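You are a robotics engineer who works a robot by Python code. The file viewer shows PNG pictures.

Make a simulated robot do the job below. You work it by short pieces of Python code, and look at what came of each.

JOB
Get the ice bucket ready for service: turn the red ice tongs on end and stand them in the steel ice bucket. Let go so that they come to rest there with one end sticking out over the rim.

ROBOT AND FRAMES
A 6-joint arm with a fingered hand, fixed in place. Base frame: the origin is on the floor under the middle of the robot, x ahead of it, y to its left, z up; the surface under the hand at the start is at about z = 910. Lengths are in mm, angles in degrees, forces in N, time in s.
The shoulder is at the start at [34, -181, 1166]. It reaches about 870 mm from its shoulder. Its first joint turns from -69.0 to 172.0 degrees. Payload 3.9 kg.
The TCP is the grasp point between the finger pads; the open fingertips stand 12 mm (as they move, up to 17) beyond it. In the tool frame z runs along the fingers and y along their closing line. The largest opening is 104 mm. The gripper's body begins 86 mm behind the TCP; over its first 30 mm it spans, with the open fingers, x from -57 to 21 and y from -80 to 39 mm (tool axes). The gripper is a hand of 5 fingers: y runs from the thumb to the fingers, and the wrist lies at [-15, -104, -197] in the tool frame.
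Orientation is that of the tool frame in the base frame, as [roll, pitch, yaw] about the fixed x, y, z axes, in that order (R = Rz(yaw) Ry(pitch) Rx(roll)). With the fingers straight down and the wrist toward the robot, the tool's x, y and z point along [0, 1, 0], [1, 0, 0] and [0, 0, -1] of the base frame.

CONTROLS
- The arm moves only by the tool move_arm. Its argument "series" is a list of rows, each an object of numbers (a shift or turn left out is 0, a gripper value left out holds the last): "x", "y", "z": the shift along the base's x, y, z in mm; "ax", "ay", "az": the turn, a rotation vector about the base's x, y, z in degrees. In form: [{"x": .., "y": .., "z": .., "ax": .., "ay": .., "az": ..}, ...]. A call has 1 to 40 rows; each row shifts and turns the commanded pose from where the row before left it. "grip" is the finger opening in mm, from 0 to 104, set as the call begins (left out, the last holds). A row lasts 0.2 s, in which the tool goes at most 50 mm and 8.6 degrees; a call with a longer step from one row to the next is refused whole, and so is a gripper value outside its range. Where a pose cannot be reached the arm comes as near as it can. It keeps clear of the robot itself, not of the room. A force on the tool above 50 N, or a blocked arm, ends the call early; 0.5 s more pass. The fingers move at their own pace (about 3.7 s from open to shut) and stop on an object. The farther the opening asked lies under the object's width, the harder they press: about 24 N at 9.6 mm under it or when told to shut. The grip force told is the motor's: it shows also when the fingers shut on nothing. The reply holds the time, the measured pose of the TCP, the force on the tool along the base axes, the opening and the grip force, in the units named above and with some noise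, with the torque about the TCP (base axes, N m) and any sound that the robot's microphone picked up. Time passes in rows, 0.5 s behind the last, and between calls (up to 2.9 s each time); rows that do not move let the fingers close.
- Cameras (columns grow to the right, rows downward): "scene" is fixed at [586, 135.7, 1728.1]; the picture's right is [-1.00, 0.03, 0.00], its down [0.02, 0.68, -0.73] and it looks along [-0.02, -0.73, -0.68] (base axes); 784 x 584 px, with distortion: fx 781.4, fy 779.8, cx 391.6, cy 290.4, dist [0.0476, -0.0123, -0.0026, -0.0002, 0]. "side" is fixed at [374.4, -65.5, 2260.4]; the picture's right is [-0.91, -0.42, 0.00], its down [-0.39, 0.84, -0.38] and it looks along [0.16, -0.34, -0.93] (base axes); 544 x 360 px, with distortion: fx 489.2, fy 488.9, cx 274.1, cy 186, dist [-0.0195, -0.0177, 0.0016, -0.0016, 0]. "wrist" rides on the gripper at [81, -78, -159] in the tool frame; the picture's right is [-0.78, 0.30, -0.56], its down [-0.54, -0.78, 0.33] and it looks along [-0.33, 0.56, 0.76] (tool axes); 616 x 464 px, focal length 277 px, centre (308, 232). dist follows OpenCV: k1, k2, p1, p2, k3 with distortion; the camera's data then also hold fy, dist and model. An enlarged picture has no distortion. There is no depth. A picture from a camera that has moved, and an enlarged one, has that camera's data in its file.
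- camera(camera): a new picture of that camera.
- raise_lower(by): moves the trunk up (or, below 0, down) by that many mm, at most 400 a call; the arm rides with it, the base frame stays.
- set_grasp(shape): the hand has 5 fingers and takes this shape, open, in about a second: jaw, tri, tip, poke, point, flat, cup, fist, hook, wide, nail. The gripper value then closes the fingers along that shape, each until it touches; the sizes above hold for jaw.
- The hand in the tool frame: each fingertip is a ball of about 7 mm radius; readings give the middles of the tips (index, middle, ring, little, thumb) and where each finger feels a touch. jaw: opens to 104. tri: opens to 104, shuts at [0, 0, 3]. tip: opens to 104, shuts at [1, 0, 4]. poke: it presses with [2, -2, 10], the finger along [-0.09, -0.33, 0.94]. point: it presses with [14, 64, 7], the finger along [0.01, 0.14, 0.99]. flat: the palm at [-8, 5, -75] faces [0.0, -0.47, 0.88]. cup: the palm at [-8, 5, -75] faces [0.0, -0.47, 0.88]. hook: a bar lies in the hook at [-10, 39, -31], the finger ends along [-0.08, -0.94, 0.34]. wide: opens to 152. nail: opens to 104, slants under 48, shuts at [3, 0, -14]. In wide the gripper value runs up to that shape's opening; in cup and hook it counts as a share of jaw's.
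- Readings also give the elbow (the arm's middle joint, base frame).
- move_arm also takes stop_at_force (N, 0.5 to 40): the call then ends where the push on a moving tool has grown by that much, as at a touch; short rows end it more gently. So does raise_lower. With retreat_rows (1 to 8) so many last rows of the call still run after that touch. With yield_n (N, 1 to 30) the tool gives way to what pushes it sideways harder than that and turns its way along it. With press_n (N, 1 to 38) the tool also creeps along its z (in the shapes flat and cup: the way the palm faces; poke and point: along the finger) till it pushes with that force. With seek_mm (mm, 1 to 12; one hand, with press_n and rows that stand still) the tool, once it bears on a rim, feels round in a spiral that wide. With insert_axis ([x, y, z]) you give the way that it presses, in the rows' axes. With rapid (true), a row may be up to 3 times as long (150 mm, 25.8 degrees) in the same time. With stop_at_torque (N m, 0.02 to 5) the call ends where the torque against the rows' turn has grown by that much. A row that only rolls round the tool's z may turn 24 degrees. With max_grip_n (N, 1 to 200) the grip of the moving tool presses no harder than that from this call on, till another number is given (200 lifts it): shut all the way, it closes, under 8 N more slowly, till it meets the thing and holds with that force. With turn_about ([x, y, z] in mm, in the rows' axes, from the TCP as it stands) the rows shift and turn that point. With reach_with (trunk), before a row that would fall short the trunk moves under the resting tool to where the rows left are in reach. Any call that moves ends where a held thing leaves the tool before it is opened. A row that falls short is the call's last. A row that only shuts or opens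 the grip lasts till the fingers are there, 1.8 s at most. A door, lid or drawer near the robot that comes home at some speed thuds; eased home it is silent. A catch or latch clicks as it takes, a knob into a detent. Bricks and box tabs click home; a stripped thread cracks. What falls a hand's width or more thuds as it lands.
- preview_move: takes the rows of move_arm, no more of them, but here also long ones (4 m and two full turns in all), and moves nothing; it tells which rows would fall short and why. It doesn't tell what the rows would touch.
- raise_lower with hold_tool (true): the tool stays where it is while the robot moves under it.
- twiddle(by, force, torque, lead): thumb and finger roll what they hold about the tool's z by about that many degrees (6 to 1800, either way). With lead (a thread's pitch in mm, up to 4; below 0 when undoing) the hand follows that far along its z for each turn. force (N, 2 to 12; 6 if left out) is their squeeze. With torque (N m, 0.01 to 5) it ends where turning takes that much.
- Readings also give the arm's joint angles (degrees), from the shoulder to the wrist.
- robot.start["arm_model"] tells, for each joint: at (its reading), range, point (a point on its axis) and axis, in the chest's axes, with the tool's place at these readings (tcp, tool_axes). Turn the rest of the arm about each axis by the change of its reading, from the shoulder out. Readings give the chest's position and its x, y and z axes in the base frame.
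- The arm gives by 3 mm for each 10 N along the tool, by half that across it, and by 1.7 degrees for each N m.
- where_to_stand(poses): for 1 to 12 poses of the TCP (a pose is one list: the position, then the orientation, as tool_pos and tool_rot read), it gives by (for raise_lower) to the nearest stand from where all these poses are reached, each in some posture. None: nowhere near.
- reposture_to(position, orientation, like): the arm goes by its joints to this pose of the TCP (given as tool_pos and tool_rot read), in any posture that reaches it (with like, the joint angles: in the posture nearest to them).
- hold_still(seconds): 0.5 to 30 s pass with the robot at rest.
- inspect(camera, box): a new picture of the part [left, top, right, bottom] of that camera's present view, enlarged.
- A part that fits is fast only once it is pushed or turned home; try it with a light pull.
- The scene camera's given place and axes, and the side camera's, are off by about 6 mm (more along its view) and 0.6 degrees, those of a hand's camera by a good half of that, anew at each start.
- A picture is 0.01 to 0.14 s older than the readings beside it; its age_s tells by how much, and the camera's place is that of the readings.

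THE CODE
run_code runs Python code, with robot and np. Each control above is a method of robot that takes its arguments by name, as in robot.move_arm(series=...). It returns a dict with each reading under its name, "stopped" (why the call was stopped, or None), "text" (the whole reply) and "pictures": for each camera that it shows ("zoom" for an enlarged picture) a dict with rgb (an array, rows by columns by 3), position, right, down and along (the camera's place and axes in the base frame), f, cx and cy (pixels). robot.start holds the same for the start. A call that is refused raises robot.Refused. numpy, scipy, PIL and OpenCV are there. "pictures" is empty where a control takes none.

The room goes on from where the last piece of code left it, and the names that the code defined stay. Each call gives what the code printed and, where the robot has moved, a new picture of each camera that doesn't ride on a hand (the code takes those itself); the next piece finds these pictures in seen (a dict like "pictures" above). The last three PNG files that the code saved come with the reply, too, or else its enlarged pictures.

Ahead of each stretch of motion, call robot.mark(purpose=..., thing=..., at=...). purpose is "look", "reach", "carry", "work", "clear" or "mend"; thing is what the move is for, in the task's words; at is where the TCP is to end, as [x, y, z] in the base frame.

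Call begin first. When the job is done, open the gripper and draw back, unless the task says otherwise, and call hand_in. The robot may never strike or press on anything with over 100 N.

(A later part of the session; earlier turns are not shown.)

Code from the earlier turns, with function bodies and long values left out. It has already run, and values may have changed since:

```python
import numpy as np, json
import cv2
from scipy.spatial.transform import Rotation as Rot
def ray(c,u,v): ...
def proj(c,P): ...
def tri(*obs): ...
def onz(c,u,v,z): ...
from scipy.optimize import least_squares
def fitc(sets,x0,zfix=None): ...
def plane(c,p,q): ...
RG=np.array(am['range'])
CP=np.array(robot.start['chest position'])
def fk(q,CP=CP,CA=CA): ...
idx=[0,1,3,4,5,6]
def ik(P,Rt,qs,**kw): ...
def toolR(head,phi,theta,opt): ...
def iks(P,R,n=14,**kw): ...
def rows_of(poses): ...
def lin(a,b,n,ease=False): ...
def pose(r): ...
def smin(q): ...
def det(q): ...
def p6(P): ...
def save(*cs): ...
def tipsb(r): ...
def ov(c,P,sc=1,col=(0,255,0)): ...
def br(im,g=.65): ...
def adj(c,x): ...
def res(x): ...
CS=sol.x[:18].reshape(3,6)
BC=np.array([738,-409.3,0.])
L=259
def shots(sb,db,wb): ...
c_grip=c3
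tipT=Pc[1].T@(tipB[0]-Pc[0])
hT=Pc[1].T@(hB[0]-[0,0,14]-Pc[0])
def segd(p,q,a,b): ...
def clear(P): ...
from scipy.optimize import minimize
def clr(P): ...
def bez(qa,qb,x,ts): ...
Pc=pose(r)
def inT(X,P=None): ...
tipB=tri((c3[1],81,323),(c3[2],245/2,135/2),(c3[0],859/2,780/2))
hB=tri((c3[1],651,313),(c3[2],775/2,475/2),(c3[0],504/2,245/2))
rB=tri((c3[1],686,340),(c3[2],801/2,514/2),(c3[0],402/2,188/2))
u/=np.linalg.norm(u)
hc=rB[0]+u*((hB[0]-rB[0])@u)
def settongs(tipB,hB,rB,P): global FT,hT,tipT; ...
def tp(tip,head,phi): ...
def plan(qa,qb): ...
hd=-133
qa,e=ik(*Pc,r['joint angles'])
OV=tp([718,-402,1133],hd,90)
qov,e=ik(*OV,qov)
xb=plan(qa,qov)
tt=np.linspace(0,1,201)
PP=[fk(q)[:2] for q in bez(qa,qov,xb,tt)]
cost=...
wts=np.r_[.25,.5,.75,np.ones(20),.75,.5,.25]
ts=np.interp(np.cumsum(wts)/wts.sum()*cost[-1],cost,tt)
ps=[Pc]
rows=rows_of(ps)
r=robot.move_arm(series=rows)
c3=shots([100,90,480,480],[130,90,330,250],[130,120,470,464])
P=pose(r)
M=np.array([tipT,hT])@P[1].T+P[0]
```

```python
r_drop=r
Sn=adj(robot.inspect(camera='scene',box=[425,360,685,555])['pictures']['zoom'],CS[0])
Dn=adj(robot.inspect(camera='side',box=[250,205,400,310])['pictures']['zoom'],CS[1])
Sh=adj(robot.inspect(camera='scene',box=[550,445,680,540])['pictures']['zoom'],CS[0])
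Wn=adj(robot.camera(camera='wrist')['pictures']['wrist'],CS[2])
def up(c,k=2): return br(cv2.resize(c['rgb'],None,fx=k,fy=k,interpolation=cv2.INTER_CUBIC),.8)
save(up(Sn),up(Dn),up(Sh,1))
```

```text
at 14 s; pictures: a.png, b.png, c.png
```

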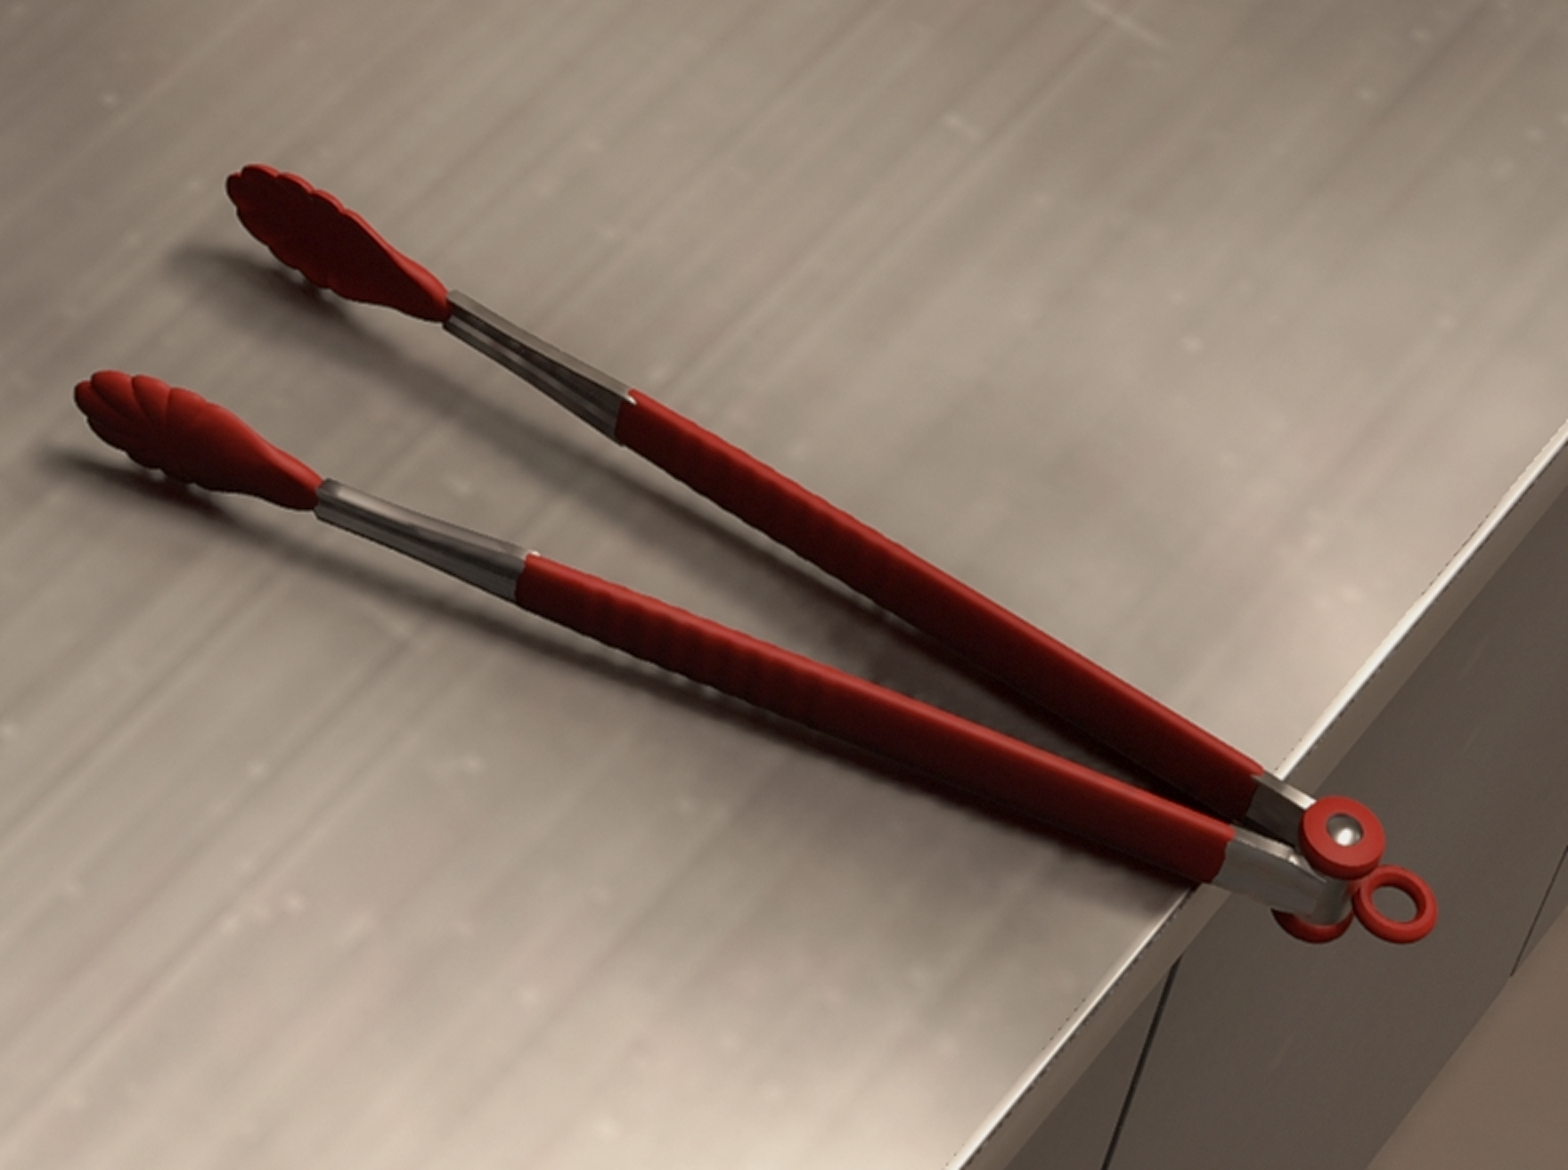

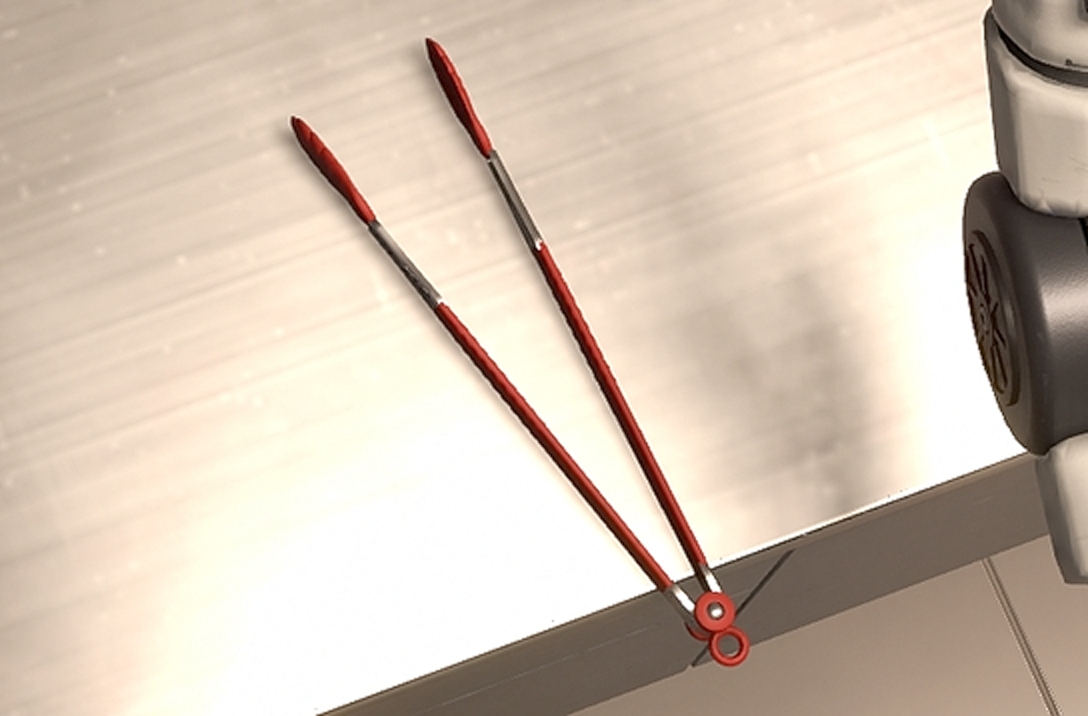

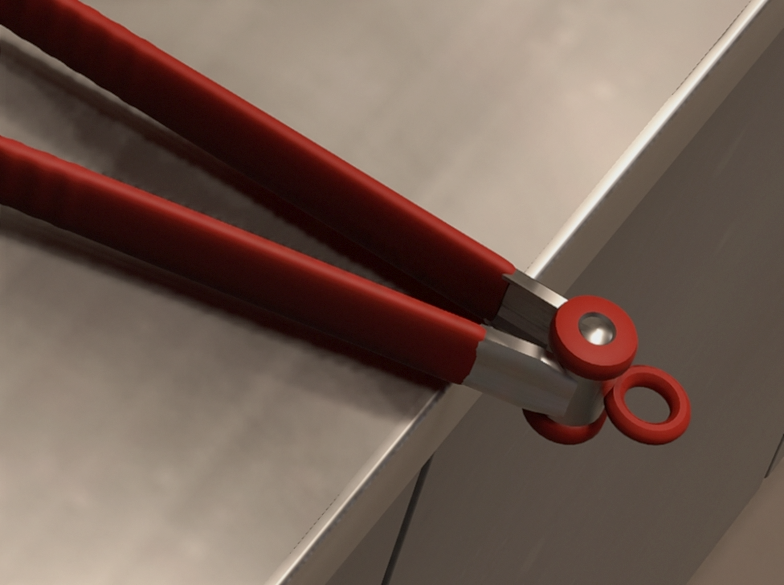

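```python
def t2(a,b,*m): return tri((Sn,a[0]/2,a[1]/2),(Dn,b[0]/2,b[1]/2),*m)
N={'hinge':t2((1345,831),(716,611)),'ring':t2((1393,904),(729,646)),'tn':t2((76,391),(294,118),(c3[0],318/2,703/2)),'tf':t2((228,180),(428,39),(c3[0],393/2,796/2)),
'sn':t2((533,556),(442,305)),'sf':t2((634,394),(542,247)),'bn':t2((1233,828),(671,586)),'bf':t2((1260,772),(705,565))}
for k,v in N.items(): print(k,v)
ax=(N['tn'][0]+N['tf'][0])/2-N['hinge'][0];head1=np.degrees(np.arctan2(ax[1],ax[0]));print(head1,np.linalg.norm(ax[:2]))
Hn=N['hinge'][0]-[0,0,13.7]
for opt in 'AB':
  for th_ in (0,10,20,30):
    Rg,a,h=toolR(head1,0,th_,opt);print(opt,th_,[(q.round().tolist(),round(det(q))) for q in iks(Hn+95*a+[0,0,3],Rg,n=20)],robot.where_to_stand(poses=[p6((Hn+95*a+[0,0,3],Rg))])['text'])
for head in range(30,181,30):
    R,a,h=toolR(head,62,12,'B');tip=BC+h*(-74+178/np.tan(np.radians(62)))+[0,0,915];P=tip-a*(L-90)
    print(head,P,[(q.round().tolist(),round(det(q))) for q in iks(P,R,n=20)])
```

```text
hinge (array([ 290.4, -361.7,  931.2]), array([0.5, 0.5]))
ring (array([ 279.8, -354.5,  916.6]), array([0.7, 0.7]))
tn (array([ 526. , -476.9,  928. ]), array([0.1, 1. , 0.9]))
tf (array([ 489.3, -531.9,  929.4]), array([0.1, 0.8, 0.7]))
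sn (array([ 437.2, -427.8,  934.2]), array([0.4, 0.4]))
sf (array([ 410.3, -468.1,  933.1]), array([0.7, 0.7]))
bn (array([ 310.4, -364. ,  929.1]), array([1.1, 1.1]))
bf (array([ 301.2, -378. ,  926.3]), array([1., 1.]))
-33.29930906725223 259.9161758373276
A 0 [] by: 100.0
A 10 [] by: None
A 20 [] by: None
A 30 [] by: None
B 0 [([-35.0, 142.0, 0.0, 100.0, -72.0, 71.0, -31.0], -5582)] by: 0.0
B 10 [([-33.0, 143.0, 0.0, 107.0, -81.0, 68.0, -17.0], -4604)] by: 0.0
B 20 [([-31.0, 139.0, 0.0, 137.0, 77.0, -72.0, -158.0], 2232), ([-33.0, 146.0, 0.0, 113.0, -89.0, 65.0, -0.0], -3773)] by: 0.0
B 30 [([-34.0, 136.0, 0.0, 141.0, 65.0, -80.0, -144.0], 2000)] by: -100.0
30 [ 687.2 -438.6 1064.2] []
60 [ 708.7 -460.1 1064.2] []
90 [ 738.  -468.  1064.2] [([80.0, 9.0, 0.0, 32.0, -34.0, -60.0, -21.0], -5202), ([78.0, 20.0, 0.0, 46.0, 159.0, 67.0, 145.0], 6255)]
120 [ 767.3 -460.1 1064.2] [([76.0, 27.0, 0.0, 41.0, -163.0, 55.0, 109.0], 5552), ([76.0, 15.0, 0.0, 46.0, 2.0, -58.0, -59.0], -5837)]
150 [ 788.8 -438.6 1064.2] [([93.0, 21.0, 0.0, 18.0, 37.0, -58.0, -105.0], -4)]
180 [ 796.7 -409.3 1064.2] []
at 14 s; pictures: scene, side
```

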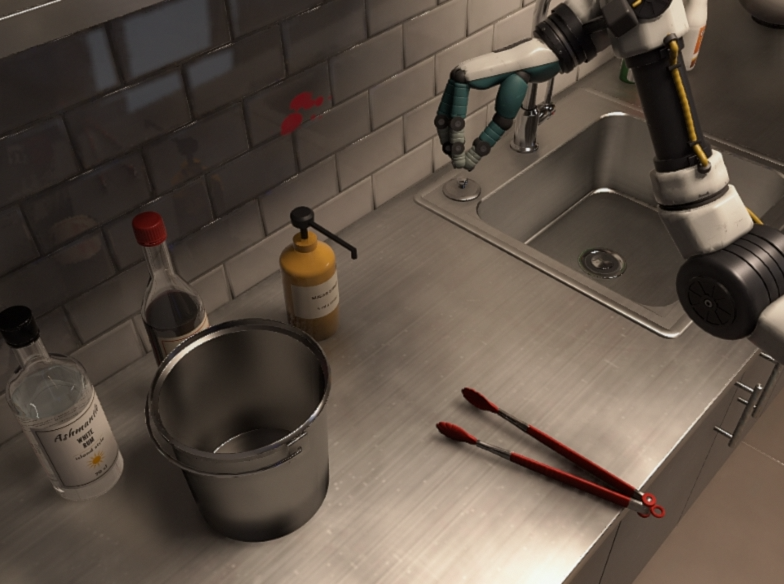

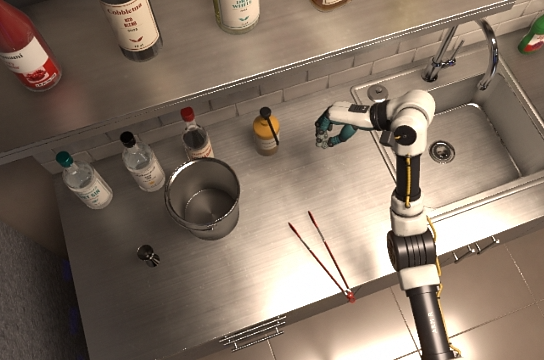

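```python
RG0=RG.copy()
RG[:]=np.array([[-180,180],[-60,180],[0,0],[2,170],[-200,200],[-170,170],[-200,200]])
for opt,ths in (('A',(-10,0,15)),('B',(10,))):
 for dz in (-150,0,100,180):
  for th_ in ths:
    Rg,a,h=toolR(head1,0,th_,opt);print(opt,dz,th_,[(q[idx].round().astype(int).tolist(),round(det(q))) for q in iks(Hn+100*a+[0,0,3],Rg,n=25,CP=CP+[0,0,dz]) if abs(q[4])<=180 and abs(q[6])<=180])
RG[:]=RG0
for s_ in (70,100,130):
  for th_ in (-10,-5,0,5,10,15):
    Rg,a,h=toolR(head1,0,th_,'A');print(s_,th_,robot.where_to_stand(poses=[p6((Hn+s_*a+[0,0,8],Rg))])['text'])
```

```text
A -150 -10 [([11, 94, 83, -50, 87, 120], -1525), ([31, 77, 80, -69, 103, 129], 1487)]
A -150 0 []
A -150 15 []
A 0 -10 []
A 0 0 []
A 0 15 []
A 100 -10 [([-3, 77, 100, 111, -67, -53], -1941), ([-43, 103, 84, -17, 48, 79], -2672), ([3, 66, 76, -74, 79, 107], 3569), ([-43, 121, 89, 178, -45, -97], 1954)]
A 100 0 []
A 100 15 []
A 180 -10 [([2, 59, 92, 95, -75, -57], -3999), ([-68, 132, 73, -151, -50, -121], 4367), ([-66, 116, 83, 18, 42, 51], -3280), ([6, 55, 66, -84, 80, 99], 5670)]
A 180 0 [([-10, 68, 101, 97, -56, -58], -2325), ([-5, 60, 76, -78, 64, 96], 4108), ([-60, 126, 83, -153, -36, -130], 2737), ([-59, 108, 92, 13, 29, 45], -1871)]
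A 180 15 [([-40, 100, 110, 124, -8, -75], -143), ([-51, 93, 100, 1, 13, 37], -561), ([-52, 115, 94, -150, -19, -149], 907), ([-24, 71, 89, -65, 36, 87], 1432)]
B -150 10 [([-9, 152, 128, 112, -75, 165], 2965), ([52, 22, 107, -50, -149, 65], -3285), ([-11, 143, 105, -73, 85, -34], -5306), ([51, 47, 123, 150, 167, -117], 510)]
B 0 10 [([27, 49, 116, -169, 146, -67], 2652), ([27, 19, 112, -31, -140, 95], -3446), ([-31, 144, 130, 92, -66, -174], 2637), ([-34, 143, 106, -80, 68, -18], -4728)]
B 100 10 [([16, 16, 107, -26, -127, 108], -4706), ([16, 43, 111, -174, 132, -62], 3913), ([-50, 147, 124, 82, -57, -162], 3211)]
B 180 10 [([11, 13, 98, -25, -115, 115], -6334), ([-67, 154, 91, -80, 47, -5], -5575), ([-65, 152, 115, 78, -49, -155], 3873), ([11, 36, 104, 179, 121, -61], 5360)]
70 -10 by: 100.0
70 -5 by: 100.0
70 0 by: None
70 5 by: None
70 10 by: None
70 15 by: None
100 -10 by: 100.0
100 -5 by: 100.0
100 0 by: 100.0
100 5 by: None
100 10 by: None
100 15 by: None
130 -10 by: 0.0
130 -5 by: 0.0
130 0 by: 100.0
130 5 by: 100.0
130 10 by: 100.0
130 15 by: None
at 14 s; pictures: scene, side
```

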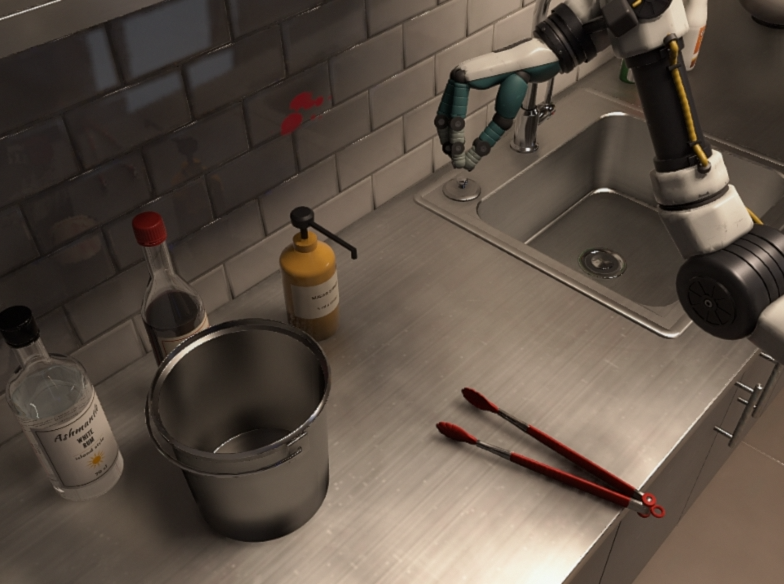

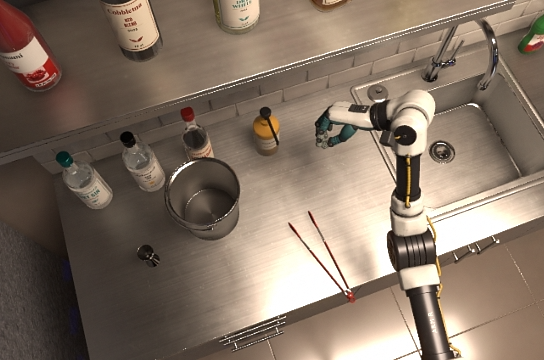

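```python
Sx=adj(robot.inspect(camera='scene',box=[410,0,690,190])['pictures']['zoom'],CS[0])
Dx=adj(robot.inspect(camera='side',box=[305,75,445,170])['pictures']['zoom'],CS[1])
def grid(c,P,x0,k=2,plane='yz'):
    im=up(c,k)
    for y in range(-140,61,20):
        for z in range(-220,21,20):
            u,v=proj(c,P[0]+P[1]@[x0,y,z])[0]*k
            cv2.circle(im,(int(u),int(v)),2,(255,255,0),-1)
            if y%40==0 and z%40==0: cv2.putText(im,f'{y},{z}',(int(u)+3,int(v)-3),0,.4,(255,255,0),1)
    return im
Pd=pose(r)
save(grid(Sx,Pd,8),grid(Dx,Pd,8),up(c_grip[1]))
```

```text
at 14 s; pictures: a.png, b.png, c.png
```

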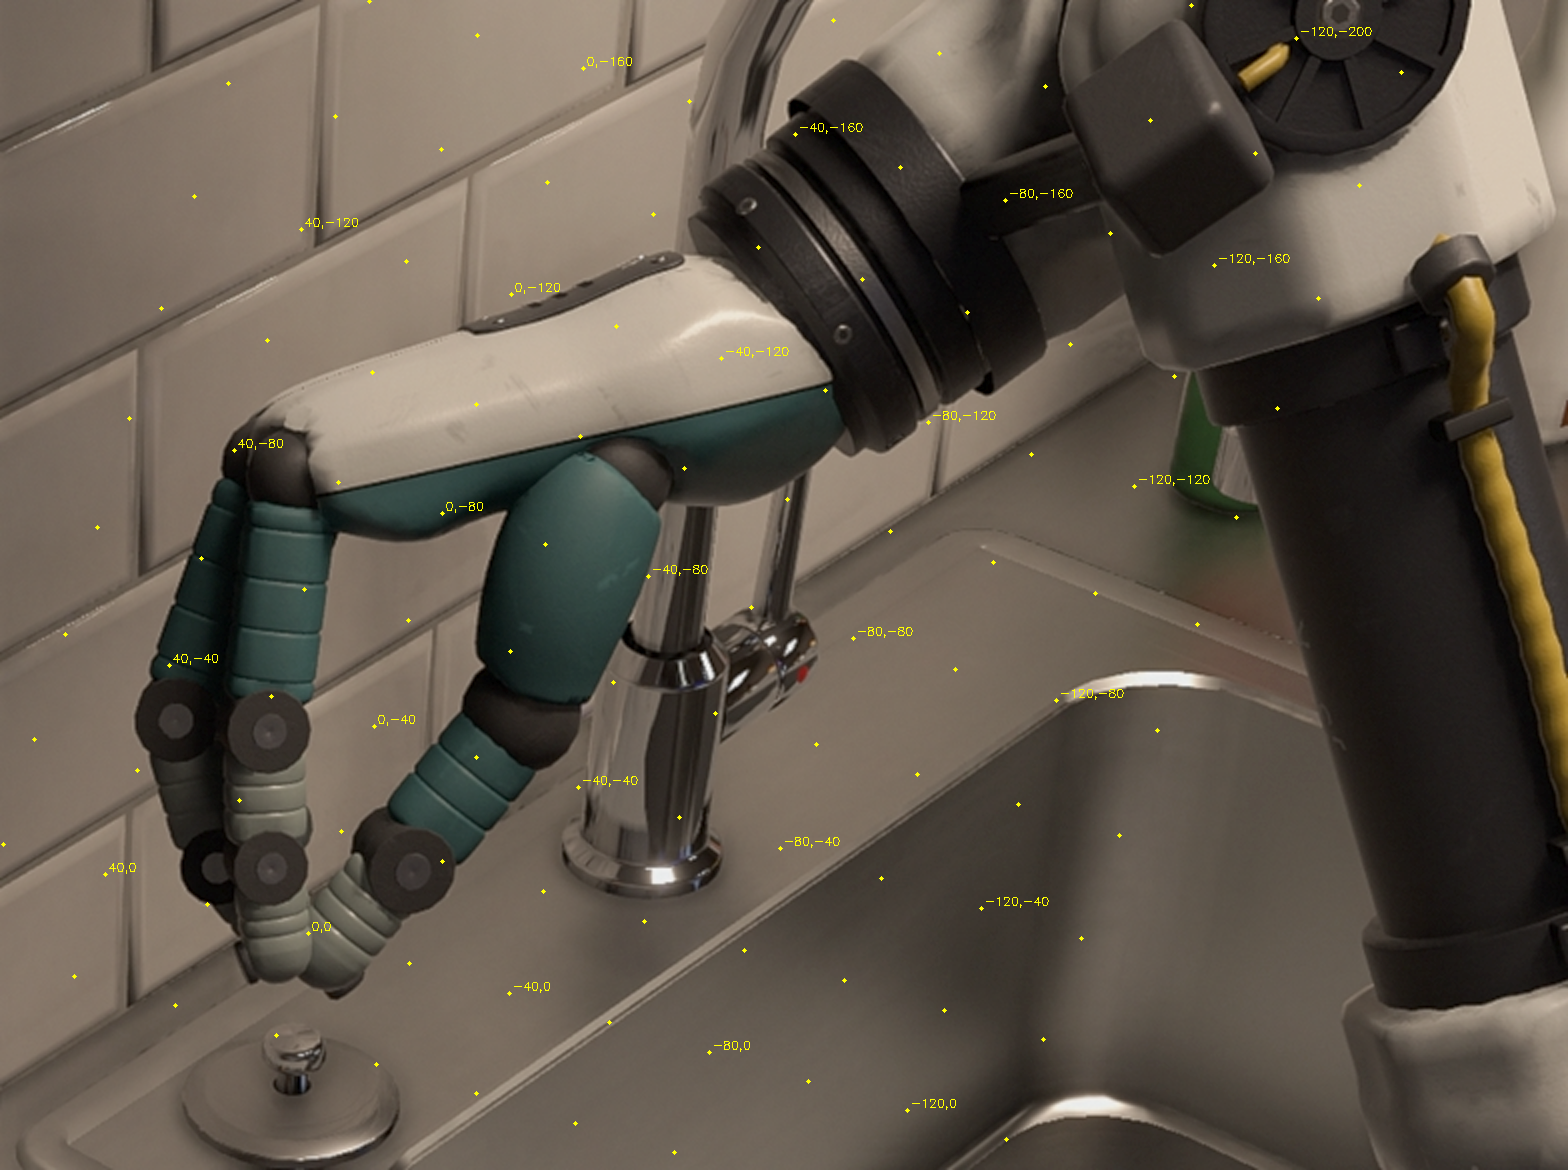

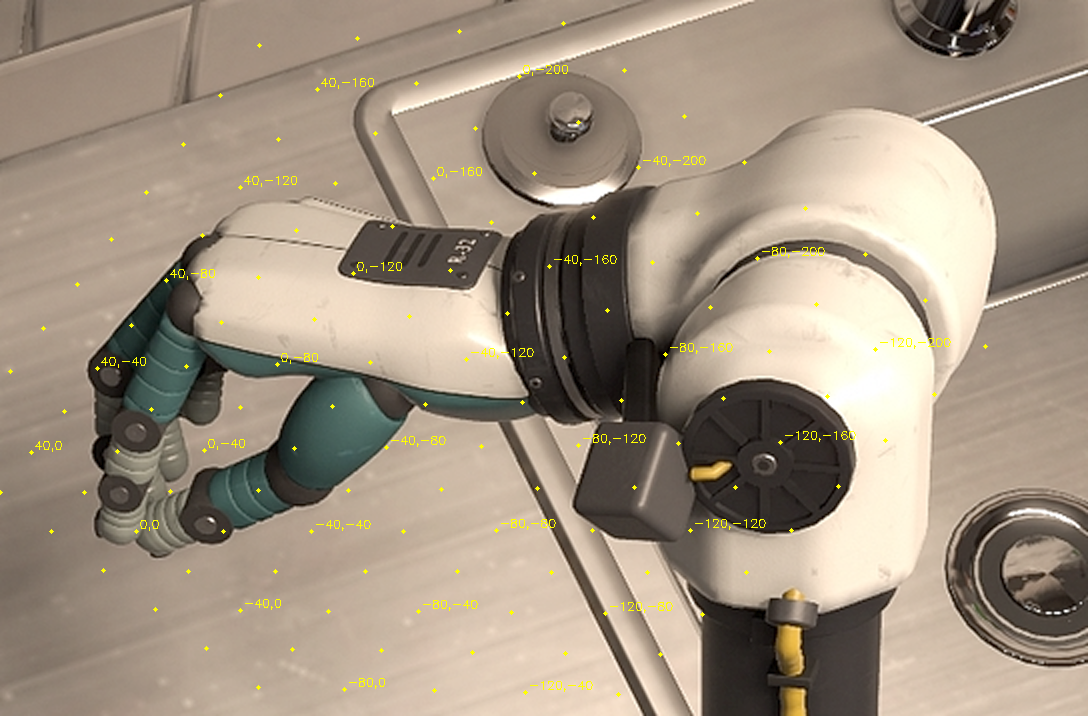

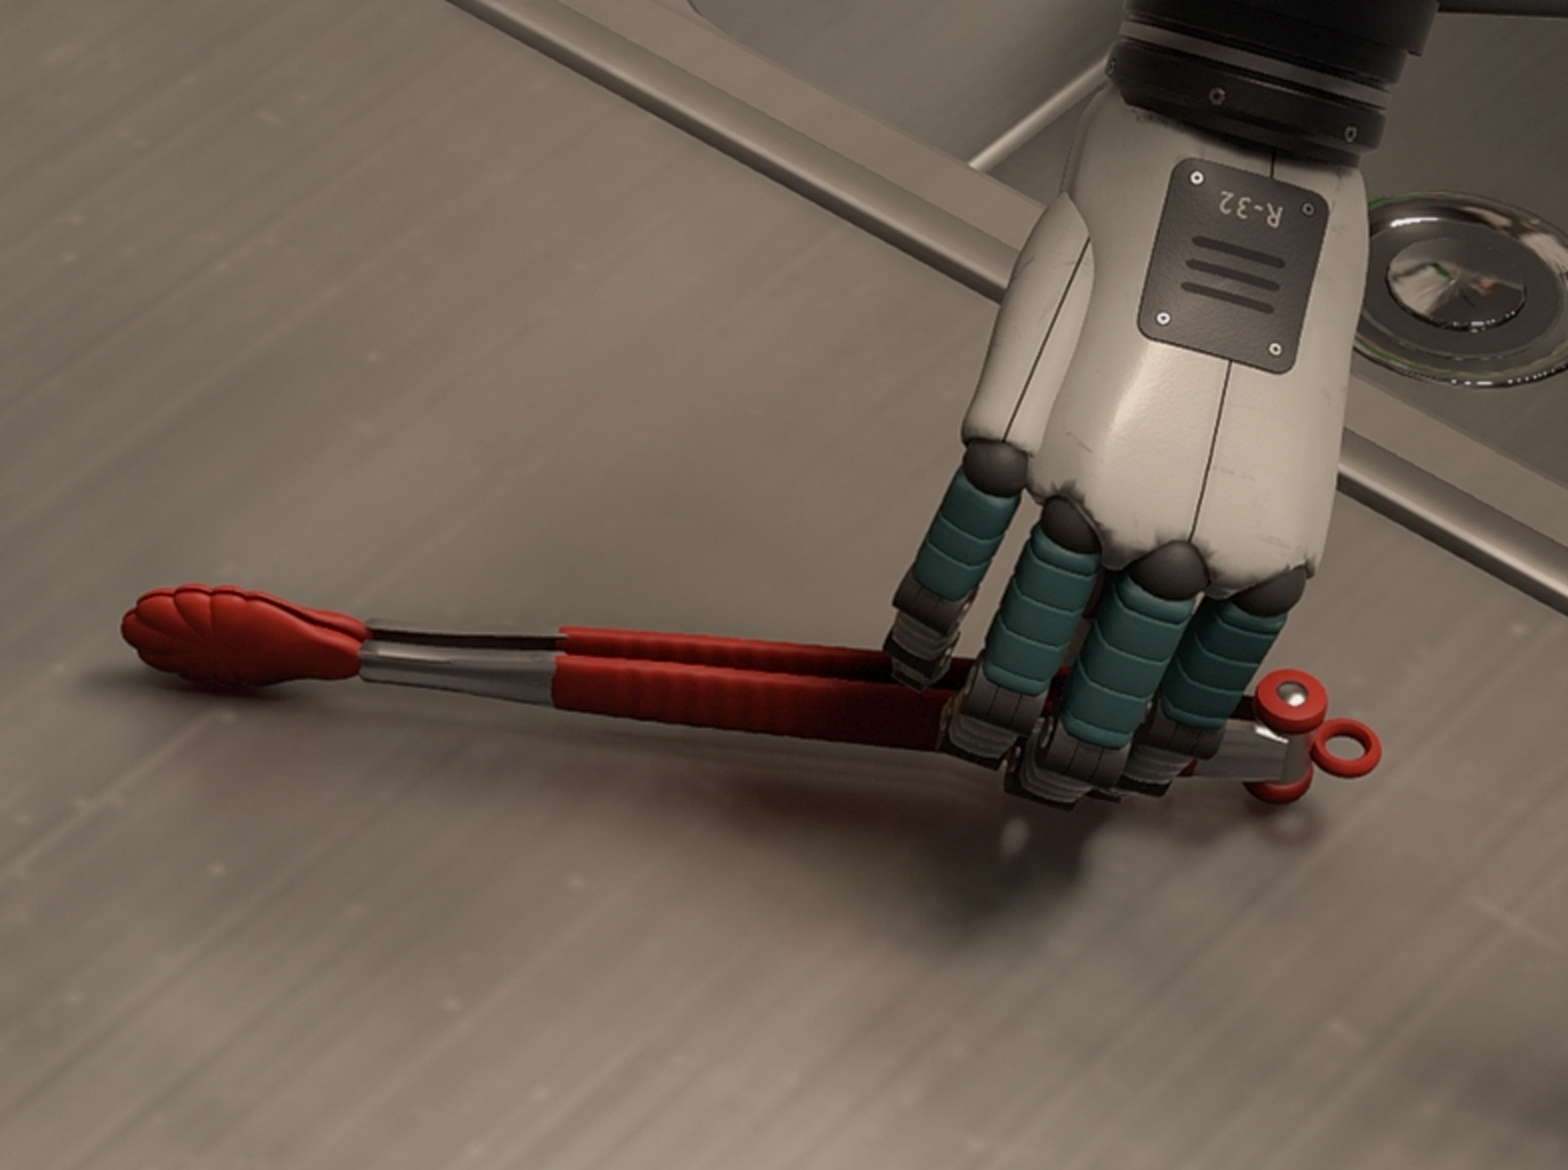

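```python
def chain(pts,n=4):
    pts=np.array(pts,float);return np.vstack([a+(b-a)*t for a,b in zip(pts[:-1],pts[1:]) for t in np.linspace(0,1,n+1)])
def hand(wd):
    o=wd/2
    return np.vstack([
     chain([(13,31,-79,11),(9,19+.65*o,-34,9),(7,11+.9*o,-11,8),(6,7+o,5,7.5)]),
     chain([(-8,31,-79,11),(-10,32+.6*o,-33,9),(-11,18+.9*o,-10,8),(-11,7+o,3,7.5)]),
     chain([(-28,24,-82,11),(-28,30+.6*o,-37,9),(-27,18+.9*o,-13,8),(-27,8+o,1,7)]),
     chain([(-46,10,-86,10),(-45,22+.6*o,-50,8),(-44,18+.85*o,-28,7),(-43,10+o,-13,7)]),
     chain([(-46,10,-86,11),(-44,-25,-108,14),(-35,-50,-119,17)]),
     chain([(10,28,-82,13),(8,-20,-108,15),(3,-50,-119,17)]),
     chain([(-15,20,-85,15),(-15,-50,-116,20)]),
     chain([(5,-30,-96,14),(5,-25-.2*o,-75,17),(4,-28-.45*o,-49,11),(3,-13-.85*o,-15,10),(0,-8-o,3,8.5)]),
     chain([(-15,-60,-138,32),(-15,-76,-160,38),(-15,-104,-197,50)]),
     chain([(20,-80,-165,10),(84,-86,-170,24)])])
def bclear(Hs):
    rr=np.hypot(*(Hs[:,:2]-BC[:2]).T);z=Hs[:,2]
    d1=np.hypot(rr-90,z-1090)-5.5
    rw=79+(np.clip(z,912,1090)-912)/178*8
    d2=np.hypot(rr-rw,np.maximum(z-1090,0))-1
    return np.minimum(d1,d2)-Hs[:,3]
def hw(P,H): return np.c_[H[:,:3]@P[1].T+P[0],H[:,3]]
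def best(opt,th_,s_,drop,wd=46,side=True,head=-135):
    R0_,a0,h0=toolR(head,0,th_,opt);aT=R0_.T@a0;H=np.vstack([hand(wd),hand(14)])
    TG=np.array([np.r_[aT*(k-s_),9] for k in np.linspace(0,250,40)])
    def mk(x):
        R,a,h=toolR(head,x[0],th_,opt);Rs=Rot.from_rotvec(h*x[1]*side,degrees=True).as_matrix();R=Rs@R
        tip=BC+h*x[2]+np.cross([0,0,1],h)*x[3]+[0,0,915+drop];return (tip-R@aT*(L-s_),R)
    def f(x):
        P=mk(x);return -min(bclear(hw(P,H)).min(),4*(bclear(hw(P,TG)).min()-1),4*(62-np.hypot(x[2],x[3])))
    o=min((minimize(f,[p,0,d,0],method='Nelder-Mead',options=dict(initial_simplex=np.array([p,0,d,0])+np.r_[np.zeros((1,4)),8*np.eye(4)])) for p,d in ((70,5),(58,45))),key=lambda o:o.fun)
    return round(-o.fun,1),o.x.round().tolist()
for opt,th_ in (('A',0),('A',10),('B',10),('B',20)):
    for s_ in (70,85,100):
        print(opt,th_,s_,[(d,best(opt,th_,s_,d)) for d in (0,15,30)])
```

```text
A 0 70 [(0, (np.float64(4.3), [54.0, -3.0, 61.0, 7.0])), (15, (np.float64(11.9), [55.0, -3.0, 59.0, -7.0])), (30, (np.float64(21.0), [63.0, -3.0, 33.0, -11.0]))]
A 0 85 [(0, (np.float64(-1.3), [61.0, -9.0, 29.0, -6.0])), (15, (np.float64(8.3), [54.0, -12.0, 49.0, -23.0])), (30, (np.float64(14.6), [53.0, -6.0, 56.0, -17.0]))]
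A 0 100 [(0, (np.float64(-11.5), [72.0, 9.0, 18.0, 5.0])), (15, (np.float64(0.2), [60.0, -12.0, 26.0, -11.0])), (30, (np.float64(10.0), [54.0, -13.0, 41.0, -29.0]))]
A 10 70 [(0, (np.float64(16.2), [57.0, -6.0, 54.0, -20.0])), (15, (np.float64(22.3), [59.0, 0.0, 56.0, -2.0])), (30, (np.float64(32.4), [67.0, -1.0, 33.0, -3.0]))]
A 10 85 [(0, (np.float64(10.9), [58.0, -9.0, 42.0, -19.0])), (15, (np.float64(18.0), [55.0, -6.0, 53.0, -17.0])), (30, (np.float64(24.2), [58.0, -2.0, 55.0, -8.0]))]
A 10 100 [(0, (np.float64(2.5), [62.0, -10.0, 27.0, -10.0])), (15, (np.float64(12.6), [57.0, -10.0, 36.0, -22.0])), (30, (np.float64(20.6), [53.0, -7.0, 54.0, -18.0]))]
B 10 70 [(0, (np.float64(31.3), [67.0, -0.0, 45.0, 1.0])), (15, (np.float64(39.0), [67.0, -2.0, 52.0, -7.0])), (30, (np.float64(48.7), [71.0, -1.0, 45.0, -4.0]))]
B 10 85 [(0, (np.float64(25.0), [62.0, 2.0, 55.0, 9.0])), (15, (np.float64(31.8), [67.0, -1.0, 41.0, 0.0])), (30, (np.float64(39.6), [66.0, -1.0, 52.0, -4.0]))]
B 10 100 [(0, (np.float64(19.8), [59.0, 8.0, 49.0, 30.0])), (15, (np.float64(25.8), [65.0, 7.0, 38.0, 26.0])), (30, (np.float64(32.4), [66.0, -1.0, 38.0, 1.0]))]
B 20 70 [(0, (np.float64(37.0), [70.0, 0.0, 47.0, 3.0])), (15, (np.float64(45.2), [72.0, -2.0, 47.0, -6.0])), (30, (np.float64(54.5), [79.0, -1.0, 27.0, -3.0]))]
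B 20 85 [(0, (np.float64(29.9), [65.0, 2.0, 53.0, 13.0])), (15, (np.float64(37.2), [69.0, -1.0, 45.0, -3.0])), (30, (np.float64(45.5), [71.0, -2.0, 45.0, -5.0]))]
B 20 100 [(0, (np.float64(25.1), [68.0, -1.0, 35.0, -1.0])), (15, (np.float64(30.4), [67.0, 3.0, 42.0, 15.0])), (30, (np.float64(37.5), [71.0, -3.0, 32.0, -7.0]))]
at 14 s; pictures: none, as the robot has not moved
```

```python
qc=np.array(r['joint angles']);q=qc
for dz in (0,60,120,184):
    q,e=ik(*Pd,q,CP=CP+[0,0,dz]);print('hold',dz,q,round(e,1),round(smin(q),2))
qB=np.array([11,13,0,98,-25,-115,115.]);qF=np.array([76,15,0,46,2,-58,-59.])
for name,kw in (('transl',dict(CP=CP+[0,0,184])),('upright',dict(CP=CP+[-40,0,184],CA=np.eye(3))),('t150',dict(CP=CP+[0,0,150]))):
    for th_ in (10,14,18):
        Rg,a,h=toolR(head1,0,th_,'B')
        for up_ in (3,40):
            q,e=ik(Hn+100*a+[0,0,up_],Rg,qB,**kw);print(name,th_,up_,q,round(e,1),fk(q,**kw)[2][[3,5]].ravel())
    for head in (100,115,130):
        R,a,h=toolR(head,62,12,'B');tip=BC+h*(-74+178/np.tan(np.radians(62)))+[0,0,915];P=tip-a*(L-100)
        q,e=ik(P,R,qF,**kw);print('   fin',head,q,round(e,1))
```

```text
hold 0 [  89.9   56.2    0.    59.9   60.4 -104.6   -0.8] 0.0 0.62
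hold 60 [ 67.6  66.4   0.   70.7  78.5 -92.    3.9] 0.0 0.59
hold 120 [ 43.7  77.8   0.   76.5  96.  -73.4   3.1] 0.0 0.4
hold 184 [ 14.8  92.4   0.   77.5 121.8 -50.3  -7.6] 0.0 0.1
transl 10 3 [  11.    13.2    0.    97.7  -25.3 -114.1  115.5] 0.0 [  96.  -256.6 1032.9  390.2 -302.4 1112.2]
transl 10 40 [  10.8   13.2    0.   102.5  -28.4 -115.   112.5] 15.3 [  94.8 -256.9 1032.8  381.8 -294.8 1137.3]
transl 14 3 [   8.9   12.4    0.    99.4  -27.5 -111.1  117.8] 0.0 [  84.5 -252.1 1029.8  379.1 -295.1 1108.3]
transl 14 40 [  10.    13.2    0.   104.2  -28.7 -115.   114.5] 5.6 [  90.3 -256.5 1031.9  375.9 -292.3 1140.7]
transl 18 3 [   6.9   11.5    0.   100.8  -29.9 -107.9  120.2] 0.0 [  73.  -247.2 1027.2  368.3 -288.  1103.5]
transl 18 40 [   8.7   12.8    0.   105.7  -29.9 -113.6  116.6] 0.0 [  83.1 -254.2 1030.1  368.3 -288.  1140.5]
   fin 100 [ 65.2  10.6   0.   23.7 -35.5 -34.9 -14. ] 0.0
   fin 115 [ 62.3  13.    0.   33.5  -8.2 -33.5 -45.4] 0.0
   fin 130 [ 63.8  16.5   0.   35.   20.2 -36.3 -76.8] 0.0
upright 10 3 [  12.9   11.1    0.    88.1  -27.1 -111.   115.3] 0.0 [  94.9 -246.3 1045.1  390.2 -302.4 1112.2]
upright 10 40 [  14.    11.8    0.    92.8  -28.3 -115.   111.9] 4.8 [ 100.5 -250.3 1047.8  388.1 -300.3 1145.5]
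upright 14 3 [  10.8   10.4    0.    90.2  -29.2 -108.3  117.6] 0.0 [  83.5 -242.4 1040.8  379.1 -295.1 1108.3]
upright 14 40 [  12.4   11.4    0.    94.9  -29.5 -113.7  114. ] 0.0 [  92.2 -247.9 1044.6  379.1 -295.1 1145.3]
upright 18 3 [   8.7    9.7    0.    91.9  -31.4 -105.3  120. ] 0.0 [  72.2 -238.2 1037.   368.3 -288.  1103.5]
upright 18 40 [  10.3   10.6    0.    96.7  -31.6 -110.7  116.3] 0.0 [  80.9 -243.5 1040.3  368.3 -288.  1140.5]
   fin 100 [ 69.1  11.2   0.    2.  -53.2 -21.3   4.3] 25.3
   fin 115 [ 68.7  12.    0.    8.6 -15.1 -17.7 -40.4] 22.1
   fin 130 [ 69.2  14.9   0.   14.5  24.6 -24.1 -85.4] 24.6
t150 10 3 [  10.8   13.3    0.   102.2  -28.  -115.   112.7] 13.9 [  94.9 -257.   998.8  382.6 -295.6 1101.4]
t150 10 40 [  10.9   12.5    0.   106.4  -32.7 -115.   109.1] 31.1 [  95.4 -253.   998.   373.9 -284.4 1124.2]
t150 14 3 [  10.    13.2    0.   103.8  -28.4 -115.   114.8] 4.2 [  90.4 -256.7  997.9  376.7 -293.  1104.9]
t150 14 40 [  10.1   12.6    0.   108.   -32.6 -115.   111.2] 21.2 [  90.9 -253.6  997.3  367.8 -283.  1127.6]
t150 18 3 [   8.5   12.6    0.   105.3  -29.9 -113.2  116.9] 0.0 [  82.1 -253.6  995.8  368.3 -288.  1103.5]
t150 18 40 [   9.4   12.7    0.   109.5  -32.7 -115.   113.3] 11.2 [  87.  -254.1  996.7  362.2 -281.7 1130.8]
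   fin 100 [ 64.8  10.6   0.   31.7 -30.2 -41.3 -20.7] 0.0
   fin 115 [ 62.4  13.4   0.   39.9  -6.4 -39.9 -47.3] 0.0
   fin 130 [ 63.7  16.9   0.   41.1  18.4 -42.1 -74.1] 0.0
at 14 s; pictures: none, as the robot has not moved
```

```python
qPG=np.array([12,12,0,98,-29,-110,114.]);qc,_=ik(*Pd,qc)
for t in (0,.2,.3,.4,.5,.6,.8,1):
    q=qc+(qPG-qc)*t;P=fk(q)[:2];print(t,P[0],q,round(smin(q),2),fk(q)[2][[3,5]].ravel())
    if .2<t<.55:
        for dz in (60,120,184):
            q,e=ik(*P,q,CP=CP+[-dz*.1,0,dz])
        print('    raised',q,round(e,1),round(smin(q),2))
        print('    ',[fk(q+(qPG-q)*u,CP=CP+[-18,0,184])[0].round().tolist() for u in (.25,.5,.75,1)])
```

```text
0 [ 498.  -582.  1252.4] [  89.9   56.2    0.    59.9   60.4 -104.6   -0.8] 0.62 [ 219.7 -455.9 1179.4  339.1 -659.  1389.6]
0.2 [ 547.3 -547.4 1134.4] [  74.3   47.3    0.    67.5   42.5 -105.7   22.1] 0.84 [ 253.7 -424.4 1114.6  427.6 -588.9 1318.8]
0.3 [ 558.9 -529.6 1073.2] [  66.5   42.9    0.    71.3   33.6 -106.3   33.6] 0.96 [ 260.5 -406.4 1076.6  458.9 -551.3 1272.1]
    raised [ 45.7  41.2   0.   68.2  36.9 -83.1  34. ] 0.0 1.08
     [[531.0, -494.0, 1010.0], [491.0, -463.0, 964.0], [441.0, -438.0, 939.0], [377.0, -417.0, 934.0]]
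0.4 [ 561.5 -511.6 1012.5] [  58.7   38.5    0.    75.1   24.6 -106.8   45.1] 1.09 [ 259.6 -387.  1036.8  479.7 -512.7 1220.6]
    raised [ 44.2  33.8   0.   64.2  23.2 -82.1  44.8] 0.0 1.18
     [[529.0, -481.0, 971.0], [487.0, -455.0, 944.0], [437.0, -434.0, 931.0], [377.0, -417.0, 934.0]]
0.5 [ 554.9 -493.9  953.8] [  51.    34.1    0.    79.    15.7 -107.3   56.6] 1.22 [ 250.8 -366.5  996.8  489.7 -473.8 1166.8]
    raised [ 41.5  27.6   0.   60.7  11.2 -80.1  57.1] 0.0 1.26
     [[521.0, -469.0, 934.0], [481.0, -449.0, 923.0], [433.0, -431.0, 923.0], [377.0, -417.0, 934.0]]
0.6 [ 539.3 -476.5  899.1] [  43.2   29.7    0.    82.8    6.8 -107.9   68.1] 1.34 [ 234.1 -344.8  958.3  488.7 -435.1 1113. ]
0.8 [ 482.2 -444.4  807.7] [  27.6   20.8    0.    90.4  -11.1 -108.9   91. ] 1.55 [ 179.1 -298.8  891.9  456.7 -361.  1013.7]
1 [ 395.4 -417.3  749.9] [  12.   12.    0.   98.  -29. -110.  114.] 1.7 [ 101.7 -249.9  848.6  393.3 -293.9  936.5]
at 14 s; pictures: none, as the robot has not moved
```

```python
Mp=(np.array([500,-480,1070.]),fk(qc+(qPG-qc)*.36)[1])
Mp=(Mp[0],Rot.from_rotvec([0,-14,0],degrees=True).as_matrix()@Mp[1])
ps=[Pd]+lin(Pd,Mp,8,ease=True);q=qc;ok=True
for P in ps:
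    q,e=ik(*P,q);print(P[0],q,round(e,1));ok&=e<1
for dz in (60,120,184):
    q,e=ik(*Mp,q,CP=CP+[-dz*.1,0,dz]);print(dz,q,round(e,1));ok&=e<1
pv=robot.preview_move(series=rows_of(ps))['text'];print(pv,Mp[1])
if ok and pv.startswith('every'):
    robot.mark(purpose='mend',thing='red ice tongs',at=Mp[0].tolist())
    r=robot.move_arm(series=rows_of(ps),grip=68);print(r['text'])
    if not r['stopped']:
        r=robot.raise_lower(by=180,hold_tool=True);print(r['text'])
```

```text
[ 498.  -582.  1252.4] [  89.9   56.2    0.    59.9   60.4 -104.6   -0.8] 0.0
[ 498.2 -574.3 1238.6] [  81.7   59.1    0.    67.6   65.2 -102.     6.4] 0.0
[ 498.4 -562.2 1217.1] [ 70.3  63.8   0.   77.1  70.7 -96.7  16.7] 0.0
[ 498.7 -547.3 1190.4] [ 57.1  70.1   0.   86.5  75.5 -88.9  28.4] 0.0
[ 499.  -531.  1161.2] [ 42.3  78.6   0.   94.8  79.5 -78.4  41.3] 0.0
[ 499.3 -514.7 1132. ] [ 27.8  88.4   0.  100.8  82.4 -67.4  54.3] 2.4
[ 499.6 -499.8 1105.3] [ 24.5  87.1   0.  105.   76.6 -69.2  64.7] 4.6
[ 499.8 -487.7 1083.8] [ 21.6  86.    0.  108.4  72.2 -70.7  72.9] 4.1
[ 500. -480. 1070.] [ 19.7  85.3   0.  110.4  69.5 -71.6  78.1] 2.8
60 [  9.7  84.3   0.  110.2  64.2 -63.1  80.7] 4.7
120 [  5.2  76.3   0.  108.9  55.4 -60.   79.9] 0.0
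184 [  8.8  60.4   0.  103.8  45.2 -63.6  71. ] 0.0
would fall short: row 5, 6, 7 (row 5: the arm can't take that pose from this posture; short by 20.0 mm and 4.0 degrees; another posture of the arm reaches the last pose; with reach_with the robot looks for a place from which the rows are in reach)
fingertips at the last pose, as now bent (base frame): [[508.0, -480.0, 1069.0], [496.0, -490.0, 1062.0], [485.0, -500.0, 1057.0], [472.0, -516.0, 1061.0], [498.0, -477.0, 1068.0]] [[ 0.7  0.7  0.3]
 [ 0.6 -0.7  0.4]
 [ 0.5 -0.1 -0.9]]
at 14 s; pictures: scene, side
```

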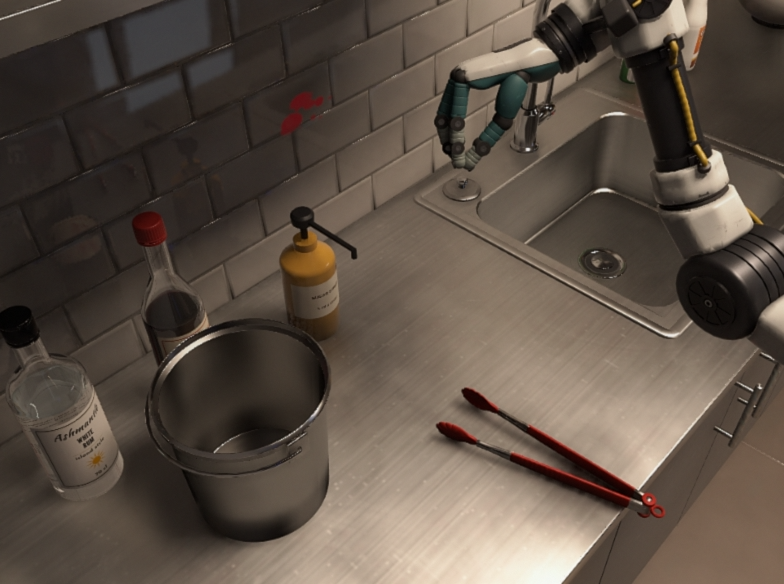

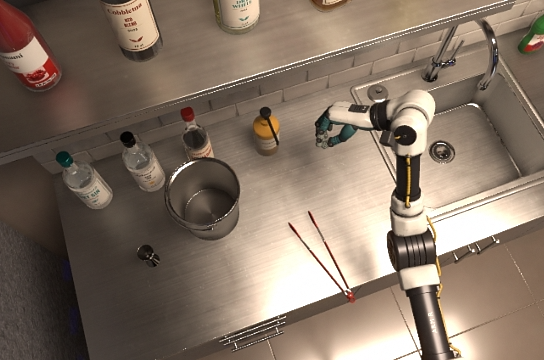

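```python
qM=np.array([61,42,0,85,30,-105,50.])
ts=np.linspace(0,1,9)[1:];ts=.4*ts+.6*(3*ts**2-2*ts**3)
ps=[Pd]+[fk(qc+(qM-qc)*t)[:2] for t in ts];Mp=ps[-1];ok=True
def hclear(P,wd=68):
    H=hw(P,hand(wd));sp=np.array([692,-680,1115])+np.linspace(0,1,10)[:,None]*np.array([-70,66,-15])
    return round(bclear(H).min()),round((np.linalg.norm(H[:,None,:3]-sp[None],axis=2).min(1)-H[:,3]).min()),round((H[:,2]-H[:,3]).min())
for P in ps: c=hclear(P);print(P[0],c);ok&=min(c[:2])>40
q=qM
for dz in (60,120,184):
    q,e=ik(*Mp,q,CP=CP+[-dz*.2,0,dz]);print(dz,q,round(e,1));ok&=e<1
rows=rows_of(ps);mx=max(np.linalg.norm([w['ax'],w['ay'],w['az']]) for w in rows)
pv=robot.preview_move(series=rows)['text'];print(pv,mx)
if ok and pv.startswith('every'):
    robot.mark(purpose='mend',thing='red ice tongs',at=Mp[0].tolist())
    r=robot.move_arm(series=rows,grip=68);print(r['text'])
    if not r['stopped']:
        r=robot.raise_lower(by=180,hold_tool=True);print(r['text'])
```

```text
[ 498.  -582.  1252.4] (230, 166, 1230)
[ 506.1 -576.5 1241.2] (215, 151, 1221)
[ 518.  -567.9 1223.5] (192, 129, 1207)
[ 531.5 -556.8 1201.1] (164, 103, 1184)
[ 544.4 -544.3 1176.1] (136, 80, 1156)
[ 555.3 -531.5 1150.8] (112, 64, 1129)
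[ 563.2 -519.6 1127.8] (94, 55, 1105)
[ 568.1 -509.9 1109.4] (83, 56, 1086)
[ 570.5 -503.6 1097.8] (79, 57, 1074)
60 [ 52.6  42.2   0.   85.3  31.  -97.1  51.8] 0.0
120 [ 46.6  40.6   0.   82.9  29.8 -89.   51.9] 0.0
184 [ 42.8  37.4   0.   77.4  27.3 -80.2  50.4] 0.0
every row is in reach
fingertips at the last pose, as now bent (base frame): [[579.0, -504.0, 1096.0], [566.0, -513.0, 1090.0], [553.0, -522.0, 1085.0], [539.0, -537.0, 1091.0], [569.0, -501.0, 1096.0]] 7.7699082481332225
t: 16.4
tool_pos: [570.0, -503.8, 1097.1]
tool_rot: [-172.4, -24.2, 36.5]
force: [-0.1, 0.1, 0.1]
ft_torque: [0.0, -0.03, -0.02]
width: 67.7
gripper_force: 0.1
shape: jaw
fingertips: [[5.5, 42.5, 3.7], [-11.3, 41.5, 4.3], [-27.8, 40.9, 0.0], [-43.1, 43.7, -13.8], [-0.2, -42.4, 2.7]]
joint angles: [61.1, 41.9, 0.0, 86.4, 29.9, -106.2, 50.7]
elbow: [256.3, -399.8, 1049.5]
joints allow a turn about the tool's z of: [20.0, -100.0]
trunk travel left (down, up): [-273.0, 184.0]
chest position: [-2.9, -4.4, 1167.8]
chest axes: [[0.9957, 0.0003, -0.0921], [0.0, 1.0, 0.0038], [0.0921, -0.0038, 0.9957]]
t: 19.8
tool_pos: [570.2, -502.4, 1096.9]
tool_rot: [-172.5, -24.2, 36.5]
force: [0.6, 0.1, -0.5]
ft_torque: [-0.04, 0.0, 0.02]
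width: 67.7
gripper_force: 0.1
shape: jaw
fingertips: [[5.5, 42.5, 3.7], [-11.3, 41.5, 4.3], [-27.8, 40.9, 0.0], [-43.1, 43.7, -13.8], [-0.2, -42.4, 2.7]]
joint angles: [33.7, 39.6, 0.0, 83.1, 29.2, -81.5, 53.4]
elbow: [177.4, -391.9, 1155.8]
trunk travel left (down, up): [-453.0, 4.0]
chest position: [-27.9, -4.8, 1349.7]
chest axes: [[1.0, 0.0, -0.0012], [0.0, 1.0, 0.0038], [0.0012, -0.0038, 1.0]]
at 20 s; pictures: scene, side
```

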